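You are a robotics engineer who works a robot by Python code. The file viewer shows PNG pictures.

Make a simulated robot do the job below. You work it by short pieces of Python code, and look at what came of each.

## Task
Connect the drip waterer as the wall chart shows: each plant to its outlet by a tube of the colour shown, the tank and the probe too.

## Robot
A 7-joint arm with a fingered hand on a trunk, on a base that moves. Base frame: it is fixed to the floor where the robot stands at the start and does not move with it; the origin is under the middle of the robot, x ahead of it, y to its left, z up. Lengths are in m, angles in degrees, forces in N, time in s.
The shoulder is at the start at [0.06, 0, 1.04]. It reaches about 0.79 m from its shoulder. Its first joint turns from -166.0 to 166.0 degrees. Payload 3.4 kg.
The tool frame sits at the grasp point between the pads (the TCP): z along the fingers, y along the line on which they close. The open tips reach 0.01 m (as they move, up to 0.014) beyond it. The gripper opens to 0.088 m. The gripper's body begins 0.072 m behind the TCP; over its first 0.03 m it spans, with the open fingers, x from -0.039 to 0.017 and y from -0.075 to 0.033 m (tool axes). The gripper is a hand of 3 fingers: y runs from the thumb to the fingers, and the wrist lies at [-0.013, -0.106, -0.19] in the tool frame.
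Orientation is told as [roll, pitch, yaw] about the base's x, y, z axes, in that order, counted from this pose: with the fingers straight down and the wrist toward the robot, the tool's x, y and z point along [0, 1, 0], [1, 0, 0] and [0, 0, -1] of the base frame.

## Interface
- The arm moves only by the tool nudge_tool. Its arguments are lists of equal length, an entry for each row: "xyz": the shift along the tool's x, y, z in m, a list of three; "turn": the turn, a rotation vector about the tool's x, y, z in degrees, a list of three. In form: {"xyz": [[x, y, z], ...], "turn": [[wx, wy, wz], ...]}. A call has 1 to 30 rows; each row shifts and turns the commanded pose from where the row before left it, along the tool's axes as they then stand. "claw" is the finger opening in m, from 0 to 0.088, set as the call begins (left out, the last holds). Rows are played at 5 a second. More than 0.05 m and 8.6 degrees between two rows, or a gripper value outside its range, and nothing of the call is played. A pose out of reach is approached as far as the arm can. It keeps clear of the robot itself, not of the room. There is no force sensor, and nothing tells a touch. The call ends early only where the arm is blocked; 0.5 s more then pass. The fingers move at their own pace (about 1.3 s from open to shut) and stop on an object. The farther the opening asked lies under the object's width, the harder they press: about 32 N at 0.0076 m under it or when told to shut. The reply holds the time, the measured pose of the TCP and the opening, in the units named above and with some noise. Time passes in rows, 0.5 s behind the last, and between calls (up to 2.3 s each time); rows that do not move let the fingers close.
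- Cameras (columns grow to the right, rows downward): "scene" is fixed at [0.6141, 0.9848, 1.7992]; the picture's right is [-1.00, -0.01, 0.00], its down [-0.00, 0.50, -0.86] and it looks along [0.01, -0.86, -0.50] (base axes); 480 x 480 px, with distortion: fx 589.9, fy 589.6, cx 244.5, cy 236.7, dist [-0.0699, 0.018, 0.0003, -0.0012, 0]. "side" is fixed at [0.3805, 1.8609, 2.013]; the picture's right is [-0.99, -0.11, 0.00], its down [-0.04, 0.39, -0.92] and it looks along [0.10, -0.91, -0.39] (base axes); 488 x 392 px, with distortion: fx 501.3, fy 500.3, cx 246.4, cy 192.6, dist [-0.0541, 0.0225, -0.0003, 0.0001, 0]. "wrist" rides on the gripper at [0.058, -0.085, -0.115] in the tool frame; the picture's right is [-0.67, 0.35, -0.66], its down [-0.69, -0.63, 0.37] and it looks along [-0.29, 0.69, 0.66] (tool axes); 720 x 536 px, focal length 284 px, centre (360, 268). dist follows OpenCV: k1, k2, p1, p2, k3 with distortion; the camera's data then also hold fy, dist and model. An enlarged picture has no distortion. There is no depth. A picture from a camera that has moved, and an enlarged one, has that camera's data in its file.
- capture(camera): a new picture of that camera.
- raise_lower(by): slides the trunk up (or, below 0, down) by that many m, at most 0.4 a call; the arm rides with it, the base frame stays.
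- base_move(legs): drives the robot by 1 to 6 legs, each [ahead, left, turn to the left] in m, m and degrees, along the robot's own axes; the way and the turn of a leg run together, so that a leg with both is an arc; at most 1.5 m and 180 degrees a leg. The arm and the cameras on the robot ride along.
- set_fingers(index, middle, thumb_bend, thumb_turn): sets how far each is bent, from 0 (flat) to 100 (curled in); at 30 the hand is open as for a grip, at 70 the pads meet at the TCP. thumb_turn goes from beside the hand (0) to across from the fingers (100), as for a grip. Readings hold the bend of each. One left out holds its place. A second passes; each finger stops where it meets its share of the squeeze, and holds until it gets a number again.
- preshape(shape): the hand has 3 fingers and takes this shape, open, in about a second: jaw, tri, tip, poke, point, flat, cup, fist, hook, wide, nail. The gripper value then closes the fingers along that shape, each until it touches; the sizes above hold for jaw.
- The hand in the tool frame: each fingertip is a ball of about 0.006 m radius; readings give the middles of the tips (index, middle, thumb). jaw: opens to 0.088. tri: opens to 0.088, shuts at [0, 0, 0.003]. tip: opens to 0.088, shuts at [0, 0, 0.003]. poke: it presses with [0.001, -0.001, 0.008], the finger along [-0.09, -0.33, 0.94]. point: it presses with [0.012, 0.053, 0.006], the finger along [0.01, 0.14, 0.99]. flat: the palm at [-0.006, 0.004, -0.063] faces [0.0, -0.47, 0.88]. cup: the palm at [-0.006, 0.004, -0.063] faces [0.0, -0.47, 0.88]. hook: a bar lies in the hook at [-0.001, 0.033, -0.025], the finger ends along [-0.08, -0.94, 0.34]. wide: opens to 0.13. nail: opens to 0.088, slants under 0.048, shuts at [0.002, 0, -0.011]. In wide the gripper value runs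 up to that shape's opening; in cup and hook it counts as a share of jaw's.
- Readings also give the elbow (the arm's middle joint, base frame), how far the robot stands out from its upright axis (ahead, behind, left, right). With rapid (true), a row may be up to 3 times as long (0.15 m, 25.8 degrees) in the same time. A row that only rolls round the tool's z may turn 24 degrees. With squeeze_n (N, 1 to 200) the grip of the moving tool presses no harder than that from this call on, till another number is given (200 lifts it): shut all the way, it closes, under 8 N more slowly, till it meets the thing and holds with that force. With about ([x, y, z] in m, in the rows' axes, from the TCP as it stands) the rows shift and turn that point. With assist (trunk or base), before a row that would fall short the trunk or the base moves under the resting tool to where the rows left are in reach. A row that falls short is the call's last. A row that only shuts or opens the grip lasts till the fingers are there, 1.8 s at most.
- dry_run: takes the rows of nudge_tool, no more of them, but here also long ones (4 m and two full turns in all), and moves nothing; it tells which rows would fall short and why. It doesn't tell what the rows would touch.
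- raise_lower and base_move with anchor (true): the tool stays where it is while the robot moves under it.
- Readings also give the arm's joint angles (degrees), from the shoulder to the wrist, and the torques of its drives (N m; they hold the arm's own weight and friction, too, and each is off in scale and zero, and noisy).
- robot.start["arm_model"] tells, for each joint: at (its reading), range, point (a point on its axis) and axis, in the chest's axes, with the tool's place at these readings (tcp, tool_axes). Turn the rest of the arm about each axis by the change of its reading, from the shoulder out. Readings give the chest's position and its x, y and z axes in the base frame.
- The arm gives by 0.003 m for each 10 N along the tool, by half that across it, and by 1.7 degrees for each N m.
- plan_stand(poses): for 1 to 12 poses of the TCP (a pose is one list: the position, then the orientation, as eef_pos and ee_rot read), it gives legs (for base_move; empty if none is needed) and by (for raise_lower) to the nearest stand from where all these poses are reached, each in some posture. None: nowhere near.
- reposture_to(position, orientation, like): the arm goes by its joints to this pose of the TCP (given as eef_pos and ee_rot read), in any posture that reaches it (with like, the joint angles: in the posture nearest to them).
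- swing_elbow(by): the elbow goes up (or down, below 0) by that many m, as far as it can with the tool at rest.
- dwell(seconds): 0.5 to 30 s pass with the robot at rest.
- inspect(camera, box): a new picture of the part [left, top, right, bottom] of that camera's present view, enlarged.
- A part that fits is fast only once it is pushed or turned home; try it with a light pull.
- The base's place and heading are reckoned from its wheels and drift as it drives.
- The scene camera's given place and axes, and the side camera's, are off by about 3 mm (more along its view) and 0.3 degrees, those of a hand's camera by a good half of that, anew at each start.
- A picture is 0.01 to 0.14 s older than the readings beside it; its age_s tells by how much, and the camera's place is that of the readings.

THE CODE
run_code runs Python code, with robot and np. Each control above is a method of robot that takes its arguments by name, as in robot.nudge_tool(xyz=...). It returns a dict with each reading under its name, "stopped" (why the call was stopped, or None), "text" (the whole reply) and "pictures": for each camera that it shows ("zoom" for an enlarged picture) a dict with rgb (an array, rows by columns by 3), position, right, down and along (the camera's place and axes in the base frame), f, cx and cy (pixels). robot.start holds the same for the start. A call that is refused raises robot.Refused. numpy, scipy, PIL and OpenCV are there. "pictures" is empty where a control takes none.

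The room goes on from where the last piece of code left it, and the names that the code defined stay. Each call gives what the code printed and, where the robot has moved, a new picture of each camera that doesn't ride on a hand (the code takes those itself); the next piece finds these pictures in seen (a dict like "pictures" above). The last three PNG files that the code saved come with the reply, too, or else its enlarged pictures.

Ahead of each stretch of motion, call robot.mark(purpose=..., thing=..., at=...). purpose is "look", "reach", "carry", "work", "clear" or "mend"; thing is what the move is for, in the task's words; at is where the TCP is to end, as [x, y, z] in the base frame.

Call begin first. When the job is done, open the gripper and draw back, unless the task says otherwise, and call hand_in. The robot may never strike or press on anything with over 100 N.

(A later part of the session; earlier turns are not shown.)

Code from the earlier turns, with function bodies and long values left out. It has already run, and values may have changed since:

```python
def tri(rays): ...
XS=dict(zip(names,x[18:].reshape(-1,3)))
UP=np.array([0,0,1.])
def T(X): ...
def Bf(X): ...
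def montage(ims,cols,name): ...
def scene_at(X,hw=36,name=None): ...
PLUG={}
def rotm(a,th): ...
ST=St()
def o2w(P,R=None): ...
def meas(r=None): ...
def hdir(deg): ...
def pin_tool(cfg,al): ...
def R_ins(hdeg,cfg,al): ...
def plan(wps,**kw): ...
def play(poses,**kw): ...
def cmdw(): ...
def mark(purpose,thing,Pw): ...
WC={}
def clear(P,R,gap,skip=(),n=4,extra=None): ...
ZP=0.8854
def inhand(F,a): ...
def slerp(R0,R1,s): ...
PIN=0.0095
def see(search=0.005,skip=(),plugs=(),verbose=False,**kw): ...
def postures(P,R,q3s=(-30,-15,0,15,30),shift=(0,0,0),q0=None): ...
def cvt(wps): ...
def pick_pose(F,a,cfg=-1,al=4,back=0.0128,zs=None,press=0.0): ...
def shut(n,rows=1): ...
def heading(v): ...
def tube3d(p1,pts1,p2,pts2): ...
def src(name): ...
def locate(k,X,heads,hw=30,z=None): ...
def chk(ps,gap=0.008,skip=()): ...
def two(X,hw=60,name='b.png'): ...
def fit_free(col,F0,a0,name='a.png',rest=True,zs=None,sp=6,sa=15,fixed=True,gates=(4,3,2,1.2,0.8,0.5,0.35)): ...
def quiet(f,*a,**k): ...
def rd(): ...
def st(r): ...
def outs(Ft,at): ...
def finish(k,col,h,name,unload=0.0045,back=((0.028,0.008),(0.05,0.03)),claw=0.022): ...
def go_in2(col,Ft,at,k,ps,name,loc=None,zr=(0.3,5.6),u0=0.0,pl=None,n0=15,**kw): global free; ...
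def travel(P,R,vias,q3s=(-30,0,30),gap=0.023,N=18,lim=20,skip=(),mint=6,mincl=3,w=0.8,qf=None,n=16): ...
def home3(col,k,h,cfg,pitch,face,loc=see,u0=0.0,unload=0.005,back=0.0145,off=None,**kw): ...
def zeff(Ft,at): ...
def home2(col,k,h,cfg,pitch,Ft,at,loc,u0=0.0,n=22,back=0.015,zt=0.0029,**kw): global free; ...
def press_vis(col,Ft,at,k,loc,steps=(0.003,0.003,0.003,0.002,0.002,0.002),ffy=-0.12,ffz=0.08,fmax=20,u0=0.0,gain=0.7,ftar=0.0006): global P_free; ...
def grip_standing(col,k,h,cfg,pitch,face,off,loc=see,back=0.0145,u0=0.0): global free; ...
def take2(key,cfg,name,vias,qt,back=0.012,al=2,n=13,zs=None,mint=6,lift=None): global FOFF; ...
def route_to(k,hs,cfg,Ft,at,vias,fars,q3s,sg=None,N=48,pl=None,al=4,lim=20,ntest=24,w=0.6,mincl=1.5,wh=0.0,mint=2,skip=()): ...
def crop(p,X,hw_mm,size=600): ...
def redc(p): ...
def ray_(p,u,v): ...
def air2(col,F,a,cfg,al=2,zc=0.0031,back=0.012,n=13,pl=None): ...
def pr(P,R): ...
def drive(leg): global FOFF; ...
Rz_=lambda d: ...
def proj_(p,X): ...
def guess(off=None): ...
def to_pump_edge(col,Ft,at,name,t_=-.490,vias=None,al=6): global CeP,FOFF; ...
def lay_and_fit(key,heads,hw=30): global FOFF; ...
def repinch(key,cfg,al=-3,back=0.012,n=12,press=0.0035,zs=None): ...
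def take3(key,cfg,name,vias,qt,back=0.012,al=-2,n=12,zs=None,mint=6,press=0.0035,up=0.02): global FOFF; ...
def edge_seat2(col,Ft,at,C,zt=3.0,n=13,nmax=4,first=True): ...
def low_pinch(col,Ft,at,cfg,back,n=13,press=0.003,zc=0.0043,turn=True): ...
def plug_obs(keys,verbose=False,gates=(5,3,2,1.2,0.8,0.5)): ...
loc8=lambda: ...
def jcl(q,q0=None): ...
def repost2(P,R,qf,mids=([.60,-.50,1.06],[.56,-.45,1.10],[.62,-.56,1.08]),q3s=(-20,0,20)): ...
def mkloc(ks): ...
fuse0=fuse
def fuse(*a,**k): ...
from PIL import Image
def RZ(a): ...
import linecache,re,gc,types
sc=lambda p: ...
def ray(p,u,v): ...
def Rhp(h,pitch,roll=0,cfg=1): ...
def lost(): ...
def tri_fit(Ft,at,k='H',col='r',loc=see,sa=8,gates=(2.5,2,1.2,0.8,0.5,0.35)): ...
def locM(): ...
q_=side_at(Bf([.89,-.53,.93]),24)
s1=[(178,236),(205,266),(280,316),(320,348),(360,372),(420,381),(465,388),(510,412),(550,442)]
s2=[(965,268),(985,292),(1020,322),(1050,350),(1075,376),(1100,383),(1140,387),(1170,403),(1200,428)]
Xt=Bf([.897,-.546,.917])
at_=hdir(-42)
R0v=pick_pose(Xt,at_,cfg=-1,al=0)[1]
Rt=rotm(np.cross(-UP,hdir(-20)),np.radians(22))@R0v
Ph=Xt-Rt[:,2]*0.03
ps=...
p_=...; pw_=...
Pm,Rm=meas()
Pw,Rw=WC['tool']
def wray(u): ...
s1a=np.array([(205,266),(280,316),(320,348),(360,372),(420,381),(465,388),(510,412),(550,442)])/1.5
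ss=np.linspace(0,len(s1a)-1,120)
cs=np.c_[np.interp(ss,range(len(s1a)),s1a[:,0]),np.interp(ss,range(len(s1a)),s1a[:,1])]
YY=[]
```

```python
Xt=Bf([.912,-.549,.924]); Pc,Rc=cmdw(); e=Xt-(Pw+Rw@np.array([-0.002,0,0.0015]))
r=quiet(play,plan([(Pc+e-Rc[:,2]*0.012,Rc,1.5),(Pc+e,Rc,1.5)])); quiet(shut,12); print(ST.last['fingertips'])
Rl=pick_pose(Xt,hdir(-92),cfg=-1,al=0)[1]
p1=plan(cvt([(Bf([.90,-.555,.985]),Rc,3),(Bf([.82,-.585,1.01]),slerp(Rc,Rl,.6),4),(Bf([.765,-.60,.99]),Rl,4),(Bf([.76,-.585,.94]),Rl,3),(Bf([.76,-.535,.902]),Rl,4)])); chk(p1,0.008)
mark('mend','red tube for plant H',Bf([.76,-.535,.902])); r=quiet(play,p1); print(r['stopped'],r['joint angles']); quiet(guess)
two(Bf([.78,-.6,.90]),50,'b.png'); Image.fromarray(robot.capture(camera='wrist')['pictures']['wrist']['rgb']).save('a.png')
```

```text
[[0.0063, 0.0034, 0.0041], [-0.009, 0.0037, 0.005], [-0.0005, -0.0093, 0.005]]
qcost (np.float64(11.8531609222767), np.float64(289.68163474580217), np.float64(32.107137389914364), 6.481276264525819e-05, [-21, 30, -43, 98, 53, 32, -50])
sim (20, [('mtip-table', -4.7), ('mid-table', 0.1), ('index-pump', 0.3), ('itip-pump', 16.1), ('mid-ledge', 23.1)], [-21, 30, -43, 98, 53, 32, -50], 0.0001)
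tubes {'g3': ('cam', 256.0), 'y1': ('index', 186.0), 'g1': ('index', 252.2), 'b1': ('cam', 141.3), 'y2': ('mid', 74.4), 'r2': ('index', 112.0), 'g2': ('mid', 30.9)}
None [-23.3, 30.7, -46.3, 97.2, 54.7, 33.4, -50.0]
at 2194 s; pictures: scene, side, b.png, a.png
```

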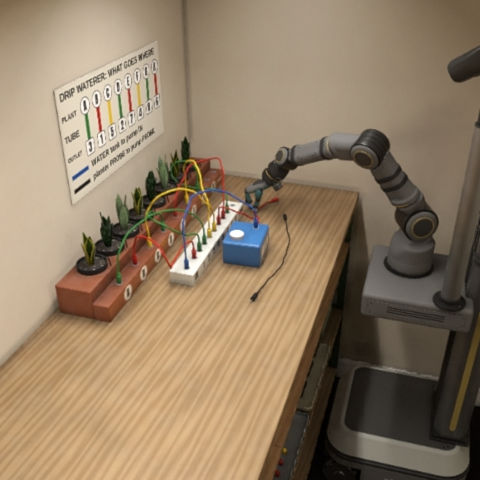

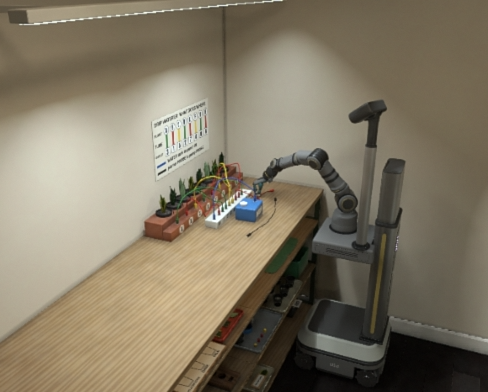

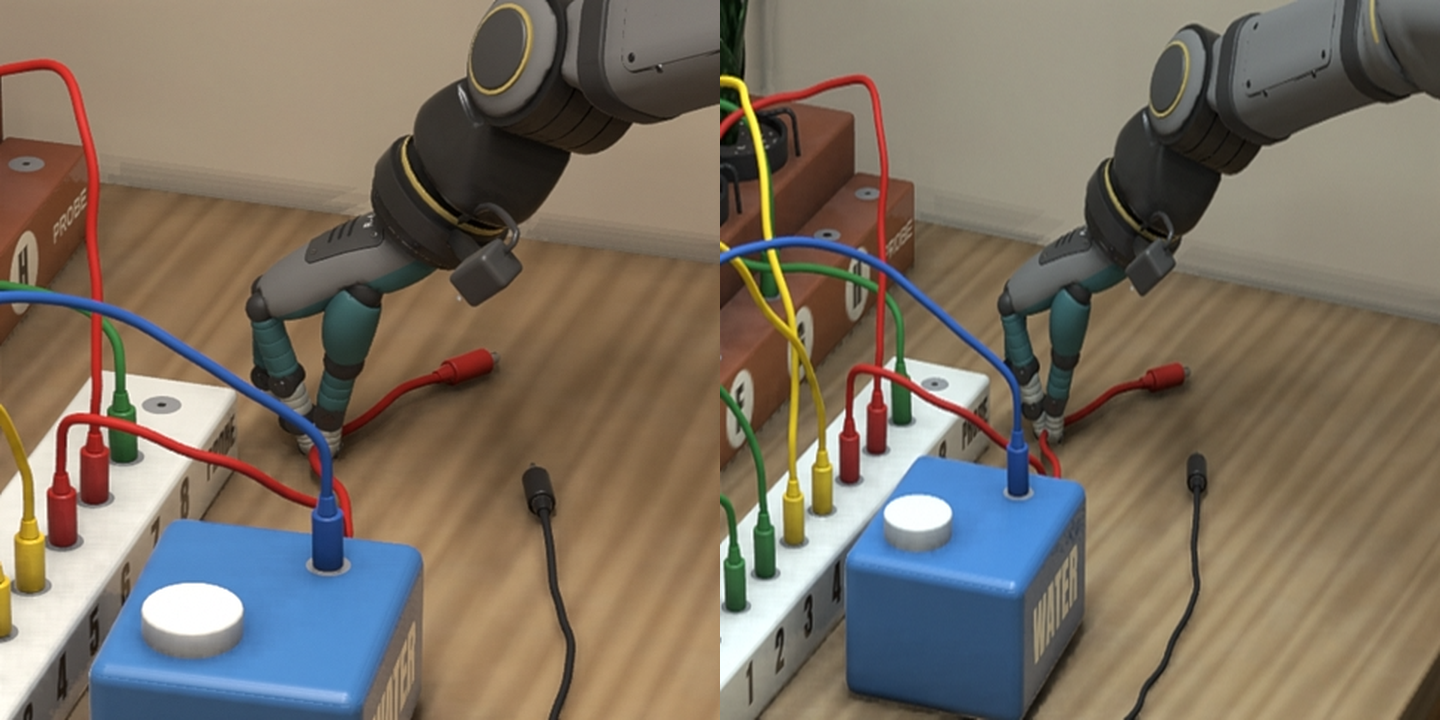

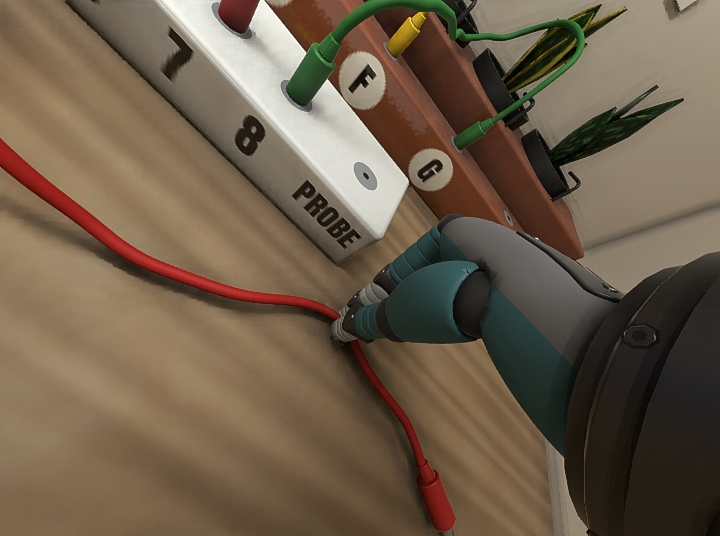

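```python
print(rd(),np.round(T(cmdw()[0]),4),ST.last['joint torques'])
Pc,Rc=cmdw(); r=quiet(play,plan([(Pc+UP*0.008,Rc,2),(Pc+UP*0.012,Rc,1.5),(Pc+UP*0.035,Rc,2)]),claw=0.024,squeeze_n=8); print(rd(),ST.last['joint torques']); quiet(see); FOFF=WC['tool'][0]-cmdw()[0]; print(np.round(T(FOFF)*1000,1),[o[0] for o in WC['obs']])
im=locate('r3a',Bf([.72,-.625,ZP]),(-105,-115,-125,-135),hw=22); montage([im],1,'b.png')
```

```text
[ 0.7829 -0.5397  0.8903] [ 0.783  -0.5355  0.884 ] [-2.45, -1.74, 3.06, 1.67, 0.04, 2.85, 0.33]
[ 0.7832 -0.5355  0.9176] [0.11, -8.36, -1.87, -6.96, 0.09, -0.18, 0.13]
[-1.6 -2.9 -2.1] ['PR']
r3a [ 0.7335 -0.6444  0.8853] yaw -122.3 pitch -0.7 [136] 13.4
at 2196 s; pictures: scene, side, b.png
```

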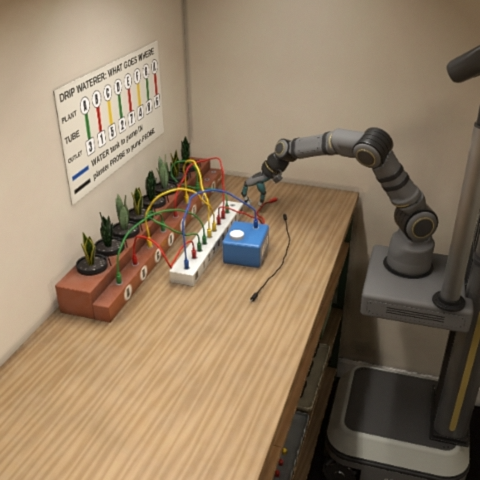

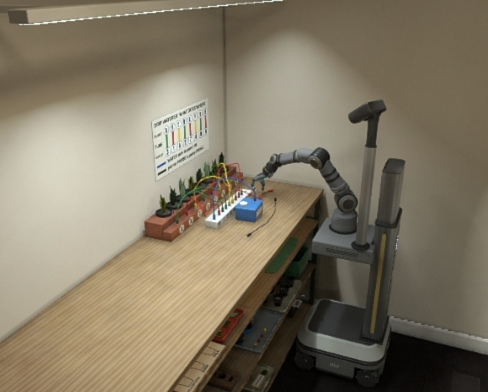

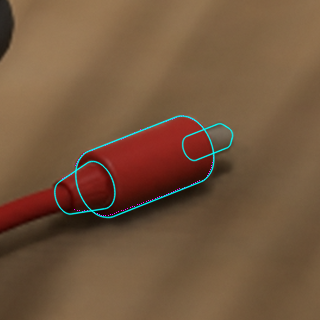

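```python
F,a=PLUG['r3a']; Pk,Rk=pick_pose(F,a,cfg=-1,al=-3,back=0.012); Pc,Rc=cmdw()
p1=plan([((Pc+Pk-FOFF)/2+UP*.022,slerp(Rc,Rk,.5),2.5),(Pk-FOFF+UP*.016,Rk,2.5)]); chk(p1,0.022)
mark('reach','red plug for plant H',Pk); r=quiet(play,p1,claw=0.022,squeeze_n=20); print(r['stopped'],r['joint angles'],r['elbow']); quiet(see); FOFF=WC['tool'][0]-cmdw()[0]
F,a=fit_free('r',F,a,name='c.png'); PLUG['r3a']=(F,a); Ft,at=inhand(F,a); print(np.round(Ft*1000,1),np.round(at,3))
if WC['ne'][0]>50:
    Ft,at,z_,al_=low_pinch('r',Ft,at,-1,0.012,n=12,press=0.0045); print(ST.last['fingertips'],'mean out',round(outs(Ft,at),2))
```

```text
qcost (np.float64(4.599726642889102), np.float64(65.42558092590596), np.float64(30.33737357859861), 7.555885771646e-05, [-30, 30, -63, 103, 47, 30, -22])
sim (7, [('index-pump', 14.5), ('itip-pump', 17.9), ('mtip-table', 19.4), ('mid-table', 24.8), ('mid-pump', 27.4)], [-30, 30, -63, 103, 47, 30, -22], 0.0001)
tubes {'g3': ('cam', 265.6), 'y1': ('index', 203.9), 'g1': ('cam', 304.5), 'b1': ('cam', 153.7), 'y2': ('index', 182.2), 'r2': ('index', 126.3), 'g2': ('index', 88.8)}
None [-29.4, 30.8, -62.9, 102.5, 47.8, 30.9, -22.6] [0.2785, -0.4877, 1.1988]
[ 0.7324 -0.6428  0.8865] head -125.9 slope -1.6 [109, 133] 12.8 [0.1  0.12 0.1  0.69 0.39]
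[-14.2  -1.2  20.5] [-0.995 -0.057 -0.08 ]
down [ 0.7443 -0.6309  0.8901] 4.0 -0.5 None
  t 2203.2 z 3.07 al 4.1 ay 0.06 face x -14.6 out [-0.3  0.3 -0.2] n [60, 57] gap 0.0072
[[0.0055, 0.0077, 0.0029], [-0.01, 0.0078, 0.0034], [0.0004, -0.0125, 0.0032]] mean out -0.11
at 2203 s; pictures: scene, side, c.png, a.png
```

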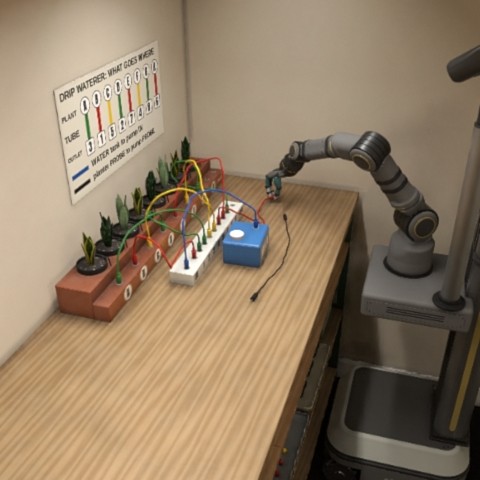

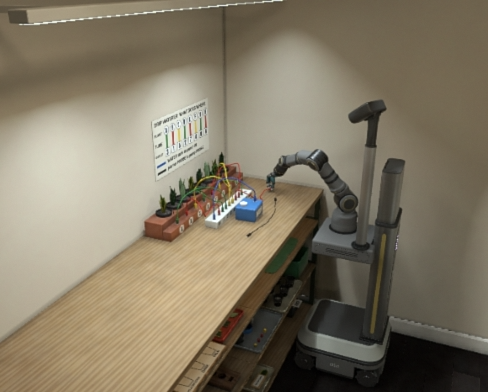

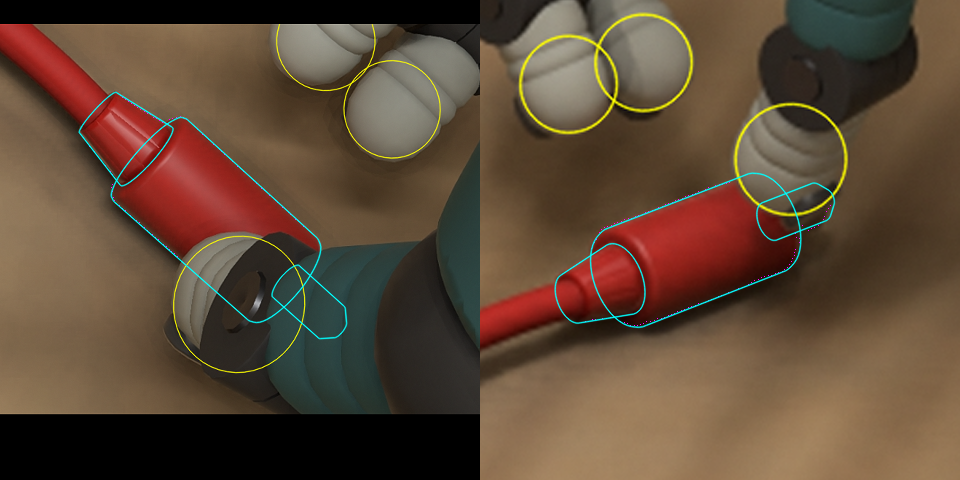

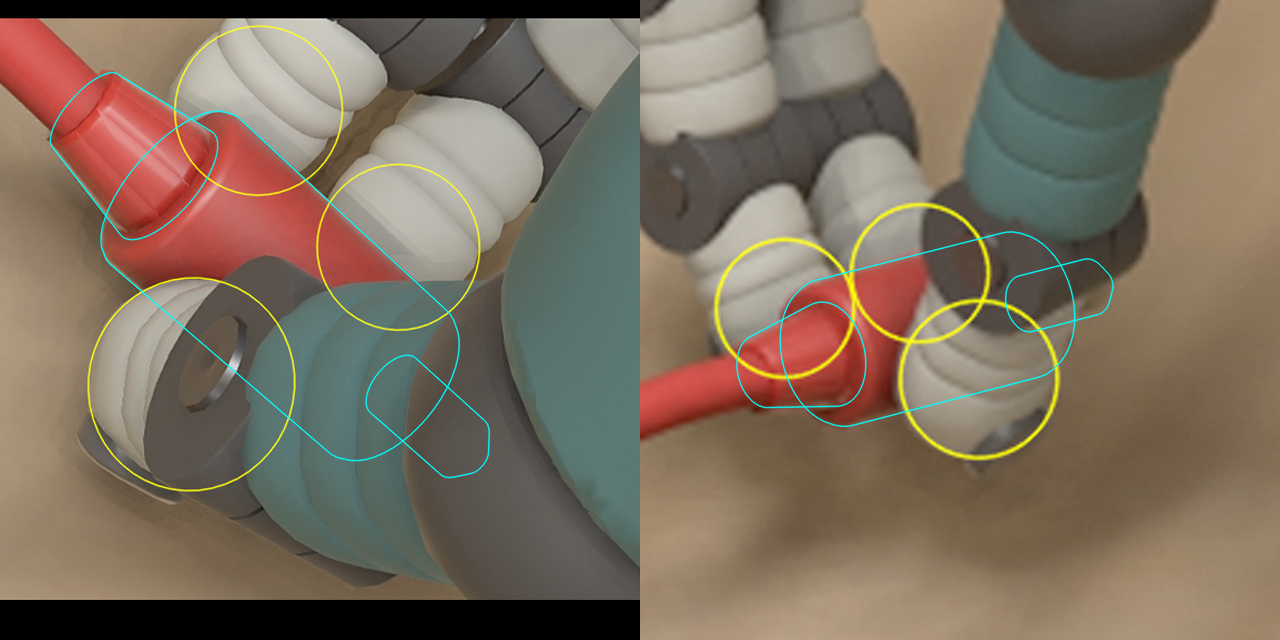

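```python
quiet(guess)
vias=[(0.25,Bf([.765,-.65,.955])),(0.55,Bf([.85,-.68,1.0])),(0.85,Bf([.955,-.66,.98]))]
f8=Bf([.83,-.46,.96])
ps=route_to('H',[28,33],-1,Ft,at,vias,[Bf([.77,-.45,.92]),f8,f8],q3s=(-20,0,20),al=4,N=20,ntest=8)
```

```text
[(33, [13, 62, -20, 58, 144, 34, -41]), (28, [10, 59, -20, 62, 154, 31, -51]), (33, [23, 60, 0, 58, 138, 29, -53]), (28, [21, 58, 0, 62, 152, 27, -66]), (33, [33, 62, 20, 58, 133, 24, -65])]
h 33 cost 0.9 rot 91 6.7 s end clear [('mid-ledge', -1.0), ('mtip-ledge', 3.3), ('mid-box', 9.2)] tilt [-0.  0.]
plug [(-123, 12), (-122, 15), (-122, 17), (-121, 17), (-119, 16), (-121, 29), (-123, 42), (-123, 54), (-122, 66), (-120, 78), (-117, 88), (142, 90)]
out [ 0.32  0.34  0.34  0.34  0.31  0.36  0.38  0.35  0.25  0.1  -0.04 -0.09]
qcost (np.float64(10.000725761060295), np.float64(304.9203703587683), np.float64(30.0), 1.4775593364632971e-05, [12, 62, -20, 58, 144, 34, -41])
sim (19, [('mid-box', 7.2), ('itip-box', 7.6), ('mid-pots', 8.2), ('itip-pots', 8.6), ('mtip-table', 22.6)], [12, 62, -20, 58, 144, 34, -41], 0.0)
tubes {'g3': ('cam', 313.2), 'y1': ('cam', 248.3), 'g1': ('cam', 354.3), 'b1': ('cam', 209.8), 'y2': ('thumb', 167.7), 'r2': ('cam', 180.1), 'g2': ('thumb', 74.3)}
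at 2203 s; pictures: none, as the robot has not moved
```

```python
Ft,at,fc=go_in2('r',Ft,at,'H',ps,'red plug into plant H',loc=see,n0=12,nmax=14,ftar=.0054); print(fc,[o[0] for o in WC['obs']])
```

```text
tip [-2.82  1.35  3.74] tilt [-4.1 -3.6] Mt [-2.8 -1.9  2.8] al -1.3 [66, 90] 12.0 t-c [-3.1  0.1 -1.8] gap 0.0071
  tip [-4.    1.27  2.72] tilt [-7.3 -4. ] Mt [-3.6 -1.8  2.5] al -4.2 [61, 88] 11.0 t-c [-2.9  0.3 -2.1] gap 0.0071
  tip [-0.48 -0.5   2.47] tilt [-2.4 -1.1] Mt [-4.2 -1.8  2.9] al -6.9 [76, 80] 11.1 t-c [-2.9 -0.  -1.6] gap 0.0057
  mouth [ 0.9843 -0.6413  0.9531] [-2.6  0.8  2.5]
   face 8.6 tilt [-3.5  0. ] Mt [-3.3 -1.1  3.6] al -7.3 [48, 80] 14.1
push 1.0 n 12.0 dz -0.4 [ 0.9836 -0.6408  0.9527] force [-2.3  1.1  3.2] tip x [  4.9 -10.1   0.9] pitch [-4, -3] None
   face 7.9 tilt [-0.7 -1.8] Mt [-2.3 -1.2  3.5] al -6.0 [45, 96] 16.2
push 3.0 n 12.0 dz -1.8 [ 0.9824 -0.6411  0.9509] force [-4.4  2.   5.1] tip x [ 5.1 -8.8  0.9] pitch [-4, -3] None
   face 7.5 tilt [ 1.  -1.9] Mt [-1.6 -1.4  2.5] al -4.2 [37, 102] 13.4
push 5.5 n 14.0 dz 0.3 [ 0.9831 -0.6408  0.9512] force [-6.6  2.9  8.6] tip x [ 5.8 -8.9  0.9] pitch [-3, -3] None
   face 6.2 tilt [-0.6 -0.8] Mt [-1.8 -0.9  3.6] al -4.3 [46, 99] 18.3
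push 7.5 n 14.0 dz -0.4 [ 0.9832 -0.6408  0.9508] force [-8.6  3.2 10. ] tip x [ 5.8 -8.9  0.9] pitch [-3, -4] None
   face 5.9 tilt [-1.1 -0.6] Mt [-1.7 -0.9  3.6] al -4.3 [46, 103] 19.3
push 9.5 n 14.0 dz -1.7 [ 0.9828 -0.6407  0.9491] force [-10.4   4.1  13.3] tip x [ 5.8 -9.3  0.9] pitch [-3, -4] None
   face 5.2 tilt [-0.4  1.6] Mt [-2.4 -0.1  5.6] al -2.3 [51, 105] 20.1
0.005220204228580827 []
at 2222 s; pictures: scene, side, a.png
```

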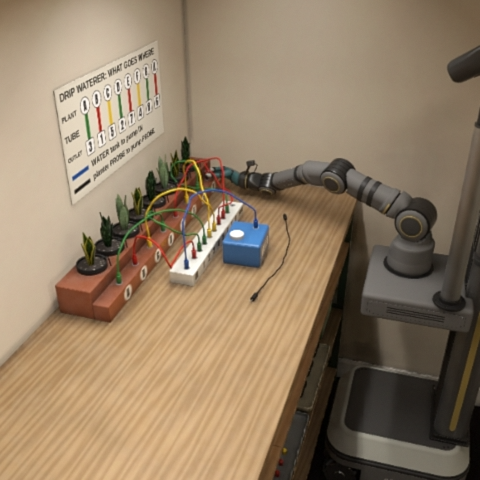

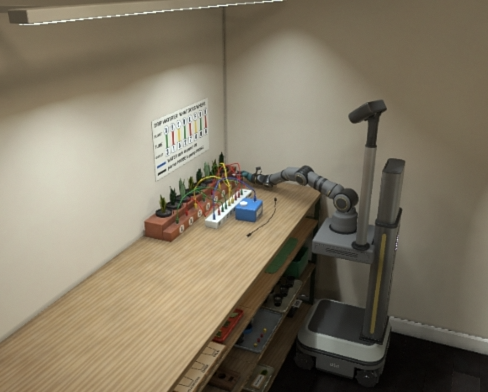

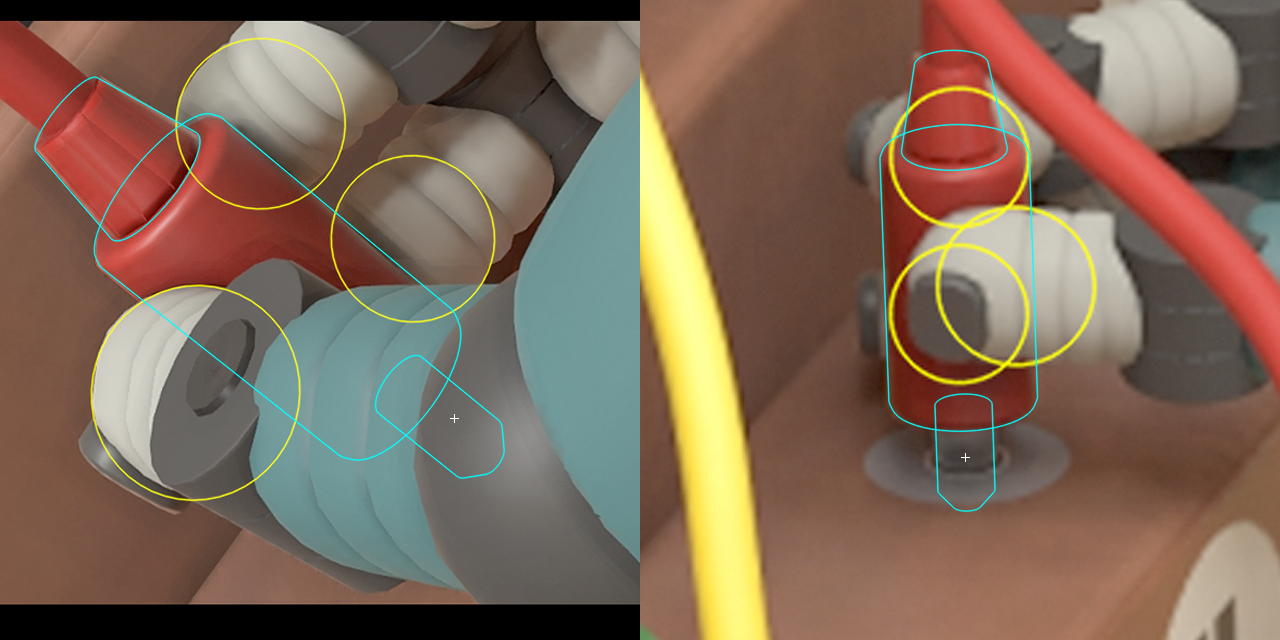

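```python
res_=home3('r','H',28,-1,11,.0052,loc=see,unload=.006,back=.014,off=Bf([-.0029,0,-.0018])); print(res_[2])
```

```text
clear [('mid-ledge', 0.7), ('mtip-ledge', 0.9), ('ttip-ledge', 9.0)]
  grip point [-1.5 -1.7  0.6] face [-0.3  0.2  4.7] tilt [ 1.3 -2.7] [0, 78] 5.5 t-c [-1.   1.4 -3.4]
HALT [-0.0026  0.0004  0.001 ]
None
at 2224 s; pictures: scene, side, a.png
```

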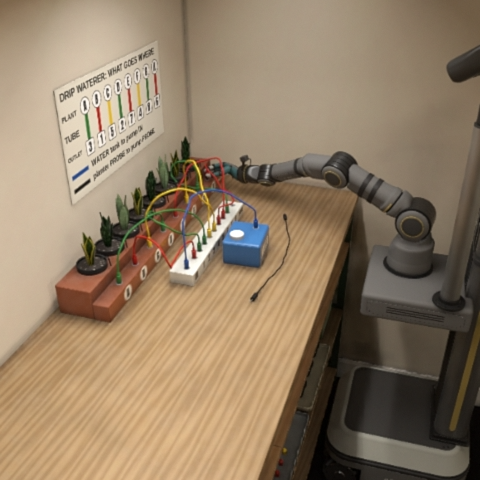

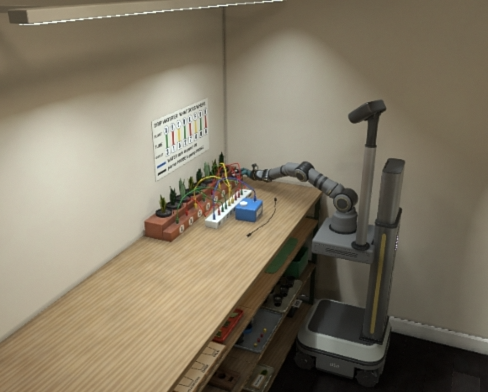

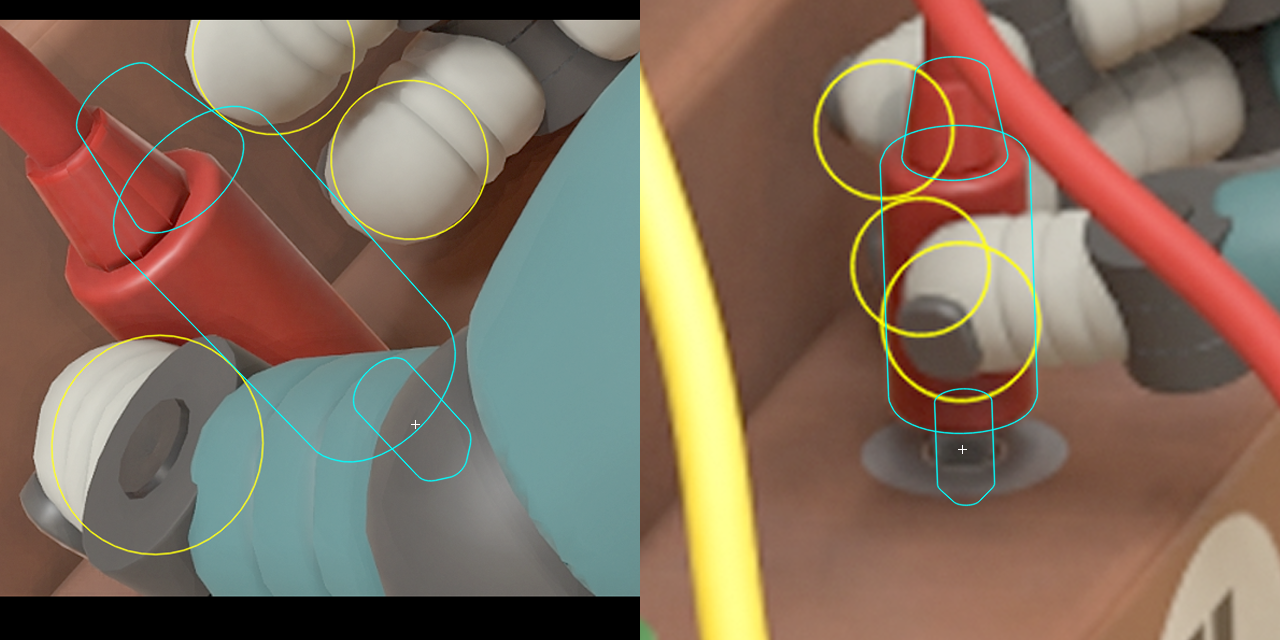

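```python
print(src('home2')); print(src('regrip')[-700:])
locM(); F=XS['H']+UP*0.005; Ft,at=inhand(F,-UP)
Ft,at=quiet(fuse,'r',Ft,at,k='H',gates=(4,3,2,1.5,1.2,0.8,0.5,0.35),wpin=False,inhole=True,name='a.png'); Pw,Rw=WC['tool']
print(np.round((Ft-0.014*at)*1000,1),np.round(at,2),WC['ne'],np.round(T(Pw+Rw@Ft-XS['H'])*1000,1),'t-c',np.round(T(Pw-cmdw()[0])*1000,1),'t-m',np.round(T(Pw-o2w(*meas())[0])*1000,1))
```

```text
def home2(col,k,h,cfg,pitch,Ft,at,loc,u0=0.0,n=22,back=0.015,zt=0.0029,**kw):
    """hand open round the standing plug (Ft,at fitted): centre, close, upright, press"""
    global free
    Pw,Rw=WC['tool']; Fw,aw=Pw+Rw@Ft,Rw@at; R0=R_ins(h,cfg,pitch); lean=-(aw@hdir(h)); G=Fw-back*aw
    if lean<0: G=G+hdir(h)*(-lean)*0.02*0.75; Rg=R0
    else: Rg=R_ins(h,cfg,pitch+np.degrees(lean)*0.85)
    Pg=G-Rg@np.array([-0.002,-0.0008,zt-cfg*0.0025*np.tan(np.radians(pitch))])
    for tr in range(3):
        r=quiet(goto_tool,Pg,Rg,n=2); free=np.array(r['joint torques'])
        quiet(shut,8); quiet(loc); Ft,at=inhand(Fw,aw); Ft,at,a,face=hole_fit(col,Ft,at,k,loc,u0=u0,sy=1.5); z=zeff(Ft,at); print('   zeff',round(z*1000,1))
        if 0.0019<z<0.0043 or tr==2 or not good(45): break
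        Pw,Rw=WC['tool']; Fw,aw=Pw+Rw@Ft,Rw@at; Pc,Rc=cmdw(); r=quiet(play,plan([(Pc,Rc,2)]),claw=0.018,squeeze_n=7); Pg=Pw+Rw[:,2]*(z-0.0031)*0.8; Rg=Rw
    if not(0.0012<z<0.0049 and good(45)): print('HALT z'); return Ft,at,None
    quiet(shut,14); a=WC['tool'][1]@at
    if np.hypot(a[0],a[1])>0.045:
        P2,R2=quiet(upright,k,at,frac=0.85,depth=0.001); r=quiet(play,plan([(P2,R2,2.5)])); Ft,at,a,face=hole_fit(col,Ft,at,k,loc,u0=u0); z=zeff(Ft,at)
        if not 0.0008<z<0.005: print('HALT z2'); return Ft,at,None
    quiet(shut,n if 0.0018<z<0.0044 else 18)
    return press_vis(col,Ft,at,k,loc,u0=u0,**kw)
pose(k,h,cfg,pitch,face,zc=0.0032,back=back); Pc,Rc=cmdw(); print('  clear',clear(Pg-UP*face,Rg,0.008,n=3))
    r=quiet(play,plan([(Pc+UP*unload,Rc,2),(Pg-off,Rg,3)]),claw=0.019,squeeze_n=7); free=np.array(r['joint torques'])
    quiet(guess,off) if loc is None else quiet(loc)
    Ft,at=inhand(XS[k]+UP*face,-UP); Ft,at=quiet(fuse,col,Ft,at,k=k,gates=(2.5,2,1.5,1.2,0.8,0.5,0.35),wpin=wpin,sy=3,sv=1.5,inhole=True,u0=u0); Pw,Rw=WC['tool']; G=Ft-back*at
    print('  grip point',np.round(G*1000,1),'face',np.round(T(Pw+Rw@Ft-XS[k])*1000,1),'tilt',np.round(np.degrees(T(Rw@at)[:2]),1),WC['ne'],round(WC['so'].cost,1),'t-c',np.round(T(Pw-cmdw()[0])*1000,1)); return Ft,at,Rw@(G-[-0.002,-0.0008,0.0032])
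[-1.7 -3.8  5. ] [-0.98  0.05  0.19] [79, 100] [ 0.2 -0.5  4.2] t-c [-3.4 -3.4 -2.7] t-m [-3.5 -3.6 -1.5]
at 2224 s; pictures: a.png
```

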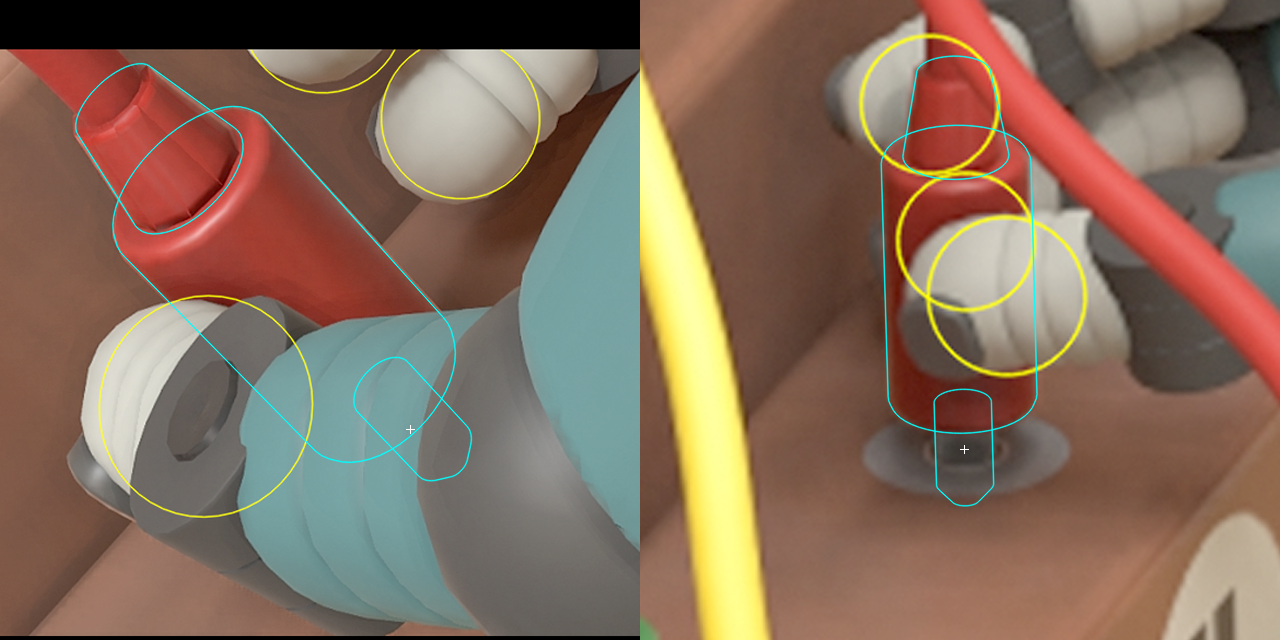

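```python
Pw,Rw=WC['tool']; dv=np.array([-.38,.53,.76])*0.0023; TM=Pw+Rw@dv-o2w(*meas())[0]; Ft=Ft-dv; locM()
res_=home2('r','H',28,-1,11,Ft,at,locM,back=.014); print(res_[2])
```

```text
face 4.7 tilt [ 2.6 -3.1] Mt [-3.9 -1.9  2.3] al 12.1 [65, 80] 7.9
   zeff 1.4
   face 4.8 tilt [ 1.5 -4.2] Mt [-4.2 -0.9  5.1] al 10.5 [46, 101] 5.8
   zeff 4.2
   face 4.8 tilt [ 0.1 -0.3] Mt [-3.8 -2.   3.8] al 10.4 [53, 107] 9.5
   face 4.8 tilt [-0.3  0.7] Mt [-3.9 -2.   3.7] al 10.5 [53, 108] 9.7
push 3.0 dz -1.3 [ 0.9789 -0.6398  0.9524] force [-7.2  1.6  4.5] tip x [  7.  -10.   -0.1] pitch [11, -3] None
   face 4.8 tilt [ 0.9 -0.5] Mt [-2.8 -2.4  3.2] al 11.3 [58, 107] 11.3
push 6.0 dz -0.5 [ 0.9801 -0.638   0.9519] force [-6.1  0.8  8.1] tip x [  8.1 -10.    0.8] pitch [11, -4] None
   face 4.7 tilt [ 0.7 -1. ] Mt [-2.3 -1.5  4.2] al 11.6 [56, 105] 7.2
push 9.0 dz -1.9 [ 0.98   -0.6388  0.95  ] force [-3.1 -1.4 10.6] tip x [  4.3 -10.    2.6] pitch [11, -4] None
   face 4.1 tilt [0.1 2.1] Mt [-2.2 -1.7  3.8] al 12.5 [53, 92] 10.4
push 11.0 dz -0.1 [ 0.9803 -0.6393  0.9499] force [-3.2 -2.  12.9] tip x [  4.3 -10.3   2.6] pitch [12, -4] None
   face 3.3 tilt [0.7 2.5] Mt [-1.8 -1.7  3.5] al 13.7 [54, 88] 11.6
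push 13.0 dz -4.0 [ 0.9793 -0.638   0.9459] force [-2.9 -2.1 11.3] tip x [  4.3 -10.3   0.9] pitch [12, -4] None
   face -0.6 tilt [0.2 0.9] Mt [-2.6 -1.1  4.1] al 12.9 [60, 107] 11.1
-0.0005625662872976722
at 2237 s; pictures: scene, side, a.png
```

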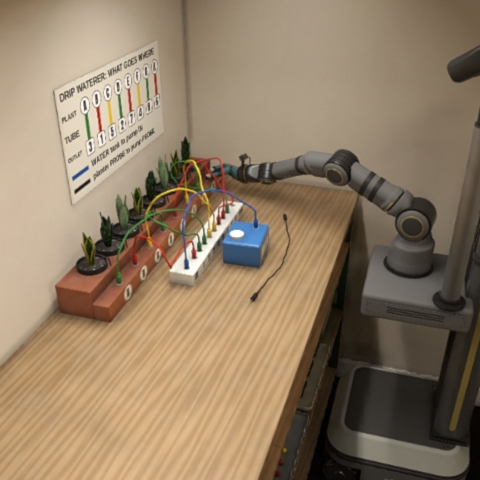

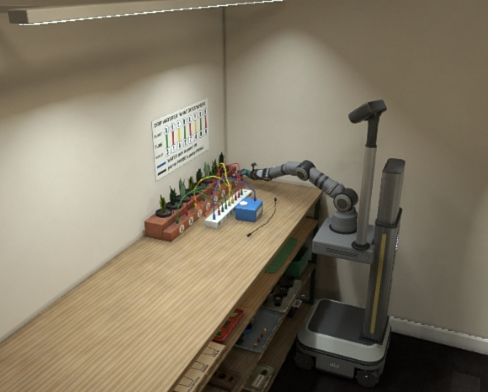

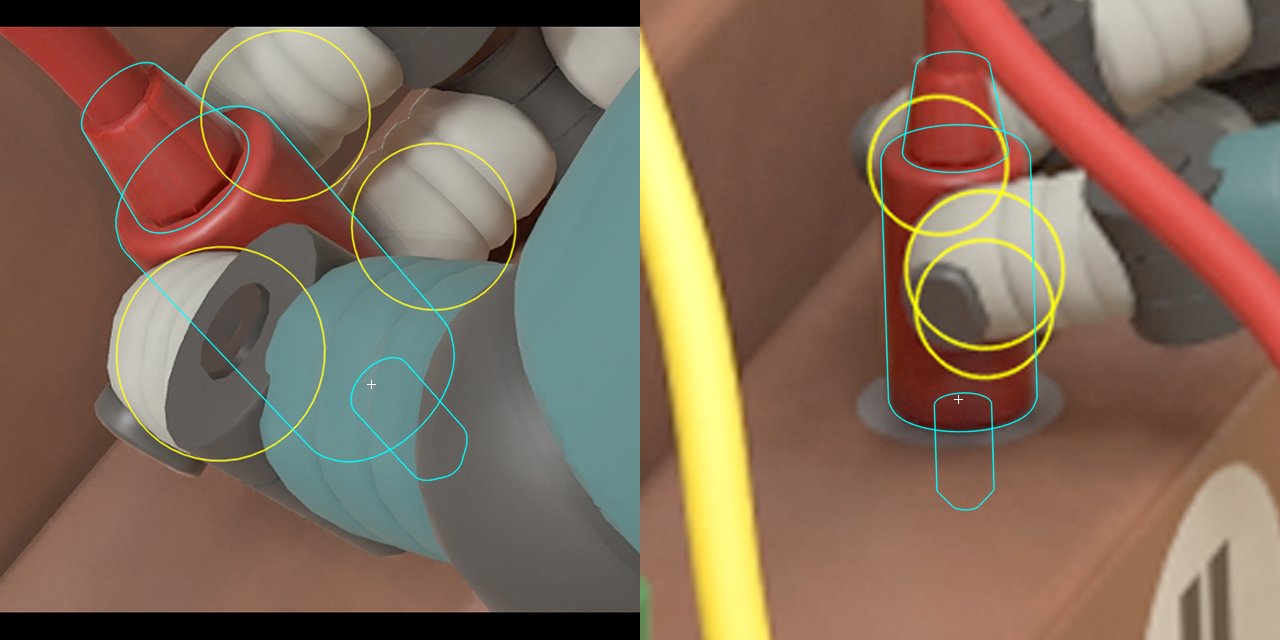

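```python
FOFF=Bf([-.002,-.003,-.002])
print(finish('H','r',28,'red plug in plant H',unload=.007,back=((.028,.008),(.06,.025))))
for k_,X_,hs in (('kb',Bf([.675,-.52,ZP]),(-55,-70,-85)),('ka',Bf([.645,-.04,ZP]),(60,75,90))):
    try: print(k_,np.round(T(PLUG[k_][0]),4),heading(PLUG[k_][1]))
    except Exception as ex_: print(ex_)
p_=scene_at(Bf([.75,-.35,.92]),95); Image.fromarray(p_['rgb']).resize((900,900)).save('b.png')
for n in ['track','plug_edges' if 'plug_edges' in globals() else 'replug','fuse0','hover','aim2','tipoff','press_vis']:
    print(src(n))
```

```text
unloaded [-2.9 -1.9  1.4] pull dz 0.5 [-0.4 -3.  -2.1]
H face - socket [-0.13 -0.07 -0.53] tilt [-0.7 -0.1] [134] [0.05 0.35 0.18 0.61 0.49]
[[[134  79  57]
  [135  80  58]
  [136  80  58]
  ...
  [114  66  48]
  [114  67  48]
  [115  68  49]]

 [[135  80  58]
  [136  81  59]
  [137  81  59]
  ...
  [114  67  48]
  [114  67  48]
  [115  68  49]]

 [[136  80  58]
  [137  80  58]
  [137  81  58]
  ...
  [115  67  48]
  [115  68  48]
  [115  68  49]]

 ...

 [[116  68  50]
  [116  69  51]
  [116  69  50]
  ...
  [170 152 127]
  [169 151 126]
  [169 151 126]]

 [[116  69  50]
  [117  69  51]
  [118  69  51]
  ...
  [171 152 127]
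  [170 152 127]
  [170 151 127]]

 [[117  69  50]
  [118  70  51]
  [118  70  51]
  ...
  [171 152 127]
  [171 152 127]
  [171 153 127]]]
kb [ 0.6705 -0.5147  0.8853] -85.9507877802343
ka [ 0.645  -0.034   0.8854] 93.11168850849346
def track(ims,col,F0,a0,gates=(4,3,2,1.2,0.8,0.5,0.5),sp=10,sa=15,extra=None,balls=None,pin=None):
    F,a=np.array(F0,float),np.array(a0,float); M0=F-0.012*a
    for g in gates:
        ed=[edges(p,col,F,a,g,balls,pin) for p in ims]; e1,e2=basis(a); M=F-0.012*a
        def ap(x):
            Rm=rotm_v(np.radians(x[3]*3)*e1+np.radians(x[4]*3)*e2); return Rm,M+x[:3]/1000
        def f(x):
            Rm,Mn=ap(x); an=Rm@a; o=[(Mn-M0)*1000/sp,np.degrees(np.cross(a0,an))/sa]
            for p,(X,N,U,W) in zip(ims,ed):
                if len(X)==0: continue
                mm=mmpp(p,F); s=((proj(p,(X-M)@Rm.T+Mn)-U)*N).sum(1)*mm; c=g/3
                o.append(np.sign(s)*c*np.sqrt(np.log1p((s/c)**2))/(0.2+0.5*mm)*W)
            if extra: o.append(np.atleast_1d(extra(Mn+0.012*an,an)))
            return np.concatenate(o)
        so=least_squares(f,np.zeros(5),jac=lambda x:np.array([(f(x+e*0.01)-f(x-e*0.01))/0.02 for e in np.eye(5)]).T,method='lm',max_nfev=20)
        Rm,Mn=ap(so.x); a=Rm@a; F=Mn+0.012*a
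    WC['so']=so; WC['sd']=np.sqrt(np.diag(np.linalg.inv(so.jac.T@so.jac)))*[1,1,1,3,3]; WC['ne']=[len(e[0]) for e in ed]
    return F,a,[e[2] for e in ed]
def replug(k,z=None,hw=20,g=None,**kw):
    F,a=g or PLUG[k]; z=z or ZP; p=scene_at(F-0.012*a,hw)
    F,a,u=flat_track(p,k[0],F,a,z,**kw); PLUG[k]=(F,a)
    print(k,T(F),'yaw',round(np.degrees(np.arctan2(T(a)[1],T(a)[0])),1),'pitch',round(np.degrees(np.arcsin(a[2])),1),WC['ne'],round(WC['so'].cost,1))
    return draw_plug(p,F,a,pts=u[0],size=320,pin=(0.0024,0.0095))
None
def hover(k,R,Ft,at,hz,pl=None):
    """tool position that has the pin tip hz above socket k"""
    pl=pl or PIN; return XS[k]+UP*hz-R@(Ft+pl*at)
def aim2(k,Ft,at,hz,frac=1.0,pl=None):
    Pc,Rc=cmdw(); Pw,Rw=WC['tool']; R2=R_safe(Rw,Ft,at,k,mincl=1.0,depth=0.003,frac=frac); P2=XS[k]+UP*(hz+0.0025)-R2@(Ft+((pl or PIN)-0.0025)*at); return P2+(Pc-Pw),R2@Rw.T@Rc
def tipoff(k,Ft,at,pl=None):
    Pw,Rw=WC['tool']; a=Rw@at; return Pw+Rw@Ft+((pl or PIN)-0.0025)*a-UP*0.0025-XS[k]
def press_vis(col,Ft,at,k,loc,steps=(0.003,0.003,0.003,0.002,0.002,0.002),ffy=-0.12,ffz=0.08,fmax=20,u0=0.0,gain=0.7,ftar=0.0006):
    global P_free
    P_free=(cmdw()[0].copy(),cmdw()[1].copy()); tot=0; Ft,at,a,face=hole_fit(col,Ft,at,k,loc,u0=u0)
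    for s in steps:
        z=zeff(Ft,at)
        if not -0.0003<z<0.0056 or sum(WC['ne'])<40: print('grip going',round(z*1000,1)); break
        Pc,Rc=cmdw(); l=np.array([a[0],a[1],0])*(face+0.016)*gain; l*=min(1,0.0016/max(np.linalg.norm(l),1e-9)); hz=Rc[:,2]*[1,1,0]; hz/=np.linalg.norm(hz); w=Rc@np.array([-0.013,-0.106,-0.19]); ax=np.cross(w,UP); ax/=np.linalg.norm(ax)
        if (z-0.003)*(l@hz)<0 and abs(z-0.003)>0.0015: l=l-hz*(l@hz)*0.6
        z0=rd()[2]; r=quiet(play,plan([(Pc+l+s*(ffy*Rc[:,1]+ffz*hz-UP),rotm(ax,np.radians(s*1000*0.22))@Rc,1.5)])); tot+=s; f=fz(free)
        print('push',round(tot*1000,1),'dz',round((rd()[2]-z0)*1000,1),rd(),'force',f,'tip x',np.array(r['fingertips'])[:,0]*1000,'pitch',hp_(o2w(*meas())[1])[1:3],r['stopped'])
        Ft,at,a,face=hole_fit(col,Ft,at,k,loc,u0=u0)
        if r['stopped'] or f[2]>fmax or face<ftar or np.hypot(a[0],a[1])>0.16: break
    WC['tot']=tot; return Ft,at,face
at 2243 s; pictures: scene, side, b.png
```

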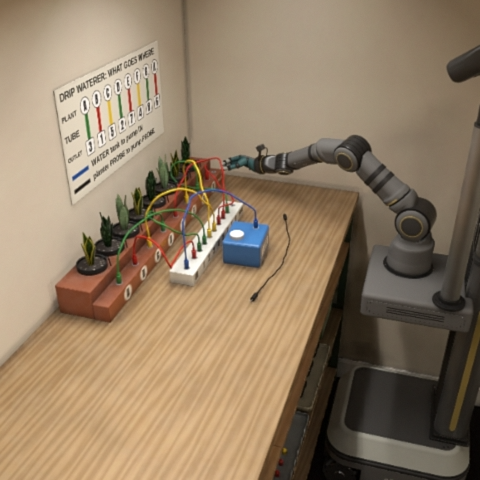

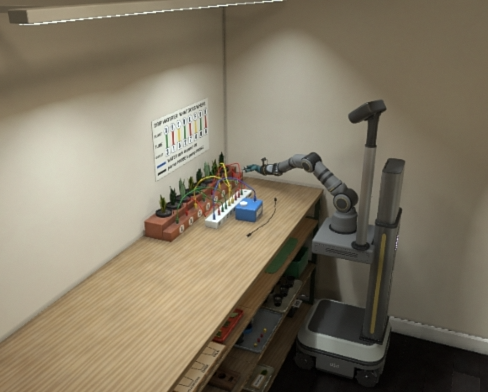

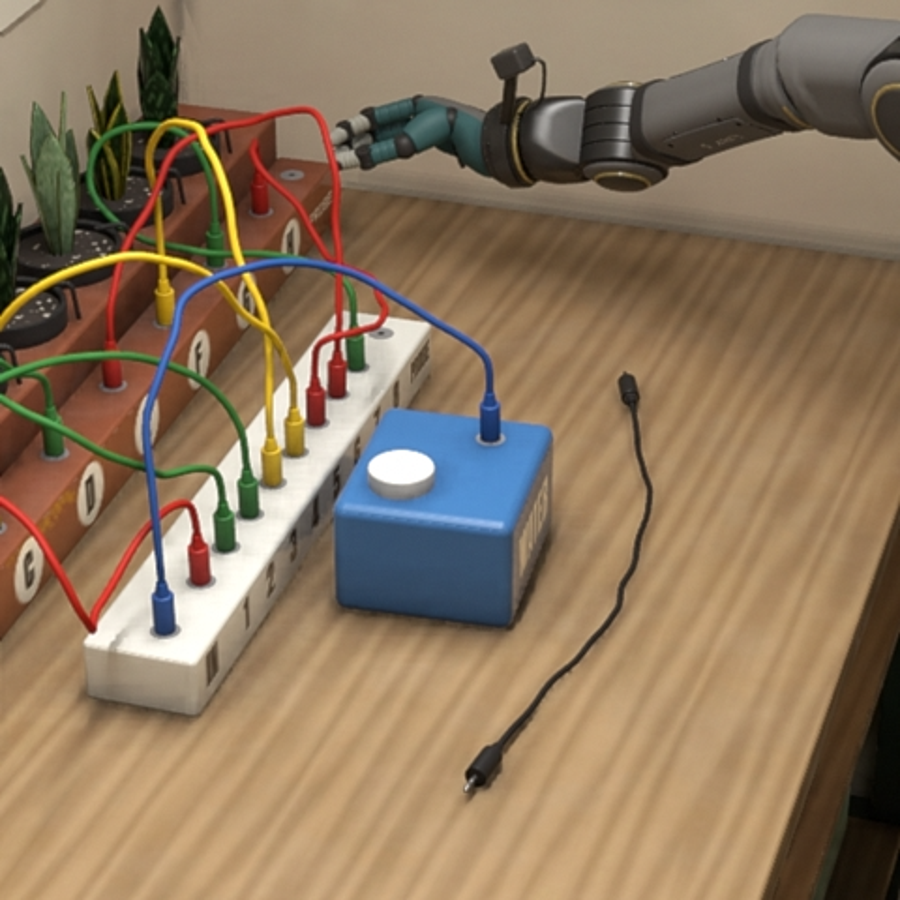

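```python
print(src('edges'))
fs=[l for k_,v_ in linecache.cache.items() if str(k_).startswith('code') and len(v_)>2 for l in v_[2] if l.startswith('def fuse(')]; print(fs[-3:])
ims=[locate('kb',Bf([.672,-.505,ZP]),(-70,-80,-90),hw=16),locate('ka',Bf([.645,-.045,ZP]),(75,85,95),hw=16)]; montage(ims,2,'a.png')
```

```text
["def fuse(col,Ft,at,k=None,pin=(0.0025,PIN),gates=(3,2,1.2,0.8,0.5,0.35),su=1.5,sv=0.7,y0=-0.0013,sy=0.5,sa=10,inhole=False,name='a.png',u0=0.0,wpin=None,side=False):\n", 'def fuse(*a,**k):\n']
kb [ 0.678  -0.537   0.8853] yaw -70.9 pitch -0.6 [91] 14.5
ka [ 0.6508 -0.0667  0.8855] yaw 82.3 pitch 0.4 [85] 4.0
at 2243 s; pictures: a.png
```

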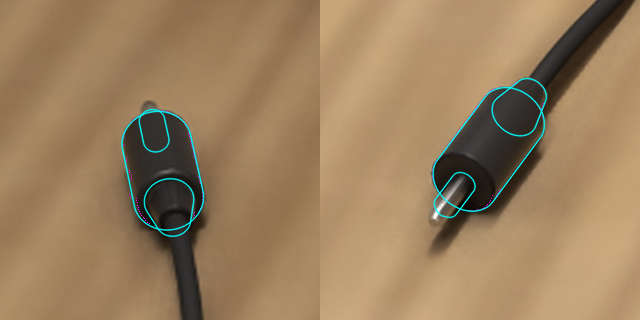

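```python
PIN0=PIN; PIN=0.014; PINR=0.00175
def fuse(*a,**k):
    k.setdefault('sa',WC.get('sa',10)); k.setdefault('pin',(PINR,PIN)); return fuse0(*a,**k)
exec(src('fit_free').replace('pin=(0.0025,PIN)','pin=(PINR,PIN)'))
Fn=np.array([-0.014,-0.001,0.0035]); an=pin_tool(-1,3)
for h_ in (-5,0,5,10,15,20,25):
    R_=R_ins(h_,-1,6); P_=XS['PP']-R_@Fn; print(h_,clear(P_,R_,0.019,n=4),[np.round(q).astype(int).tolist() for q in postures(P_,R_,q3s=(0,))])
print(src('cscore'))
F,a=PLUG['kb']; Pk,Rk=pick_pose(F,a,cfg=-1,al=-3,back=0.012); print([np.round(q).astype(int).tolist() for q in postures(Pk,Rk,q3s=(-20,0,20))],ST.last['joint angles'],clear(Pk,Rk,0.022,n=3))
```

```text
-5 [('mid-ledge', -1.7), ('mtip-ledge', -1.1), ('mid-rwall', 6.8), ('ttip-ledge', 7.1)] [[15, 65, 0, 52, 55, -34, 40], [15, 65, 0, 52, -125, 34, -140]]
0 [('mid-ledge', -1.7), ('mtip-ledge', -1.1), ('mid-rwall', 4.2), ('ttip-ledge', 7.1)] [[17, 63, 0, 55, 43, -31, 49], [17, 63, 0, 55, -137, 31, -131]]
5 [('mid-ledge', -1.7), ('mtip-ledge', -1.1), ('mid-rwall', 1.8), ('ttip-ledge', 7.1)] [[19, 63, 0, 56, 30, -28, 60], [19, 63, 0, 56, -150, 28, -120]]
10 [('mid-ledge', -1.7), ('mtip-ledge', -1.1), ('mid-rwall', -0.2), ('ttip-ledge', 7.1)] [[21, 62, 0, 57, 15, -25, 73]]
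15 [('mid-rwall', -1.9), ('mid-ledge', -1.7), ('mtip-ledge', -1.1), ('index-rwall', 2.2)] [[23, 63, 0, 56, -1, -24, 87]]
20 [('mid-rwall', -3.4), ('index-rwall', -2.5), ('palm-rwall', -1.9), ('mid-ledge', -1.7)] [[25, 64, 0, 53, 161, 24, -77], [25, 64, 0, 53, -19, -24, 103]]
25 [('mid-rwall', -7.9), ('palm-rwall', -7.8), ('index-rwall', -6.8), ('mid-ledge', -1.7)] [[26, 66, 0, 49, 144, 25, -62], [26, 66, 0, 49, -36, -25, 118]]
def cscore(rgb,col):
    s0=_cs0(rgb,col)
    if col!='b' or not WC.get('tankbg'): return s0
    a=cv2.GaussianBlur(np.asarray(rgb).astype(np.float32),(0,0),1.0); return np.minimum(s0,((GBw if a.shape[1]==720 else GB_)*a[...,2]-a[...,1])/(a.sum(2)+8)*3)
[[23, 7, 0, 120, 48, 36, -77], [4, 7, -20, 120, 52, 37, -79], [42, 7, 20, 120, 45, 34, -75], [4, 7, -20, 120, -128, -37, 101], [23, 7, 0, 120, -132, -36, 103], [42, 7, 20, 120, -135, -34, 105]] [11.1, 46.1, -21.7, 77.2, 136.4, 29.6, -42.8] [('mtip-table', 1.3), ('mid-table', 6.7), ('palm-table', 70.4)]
at 2243 s; pictures: none, as the robot has not moved
```

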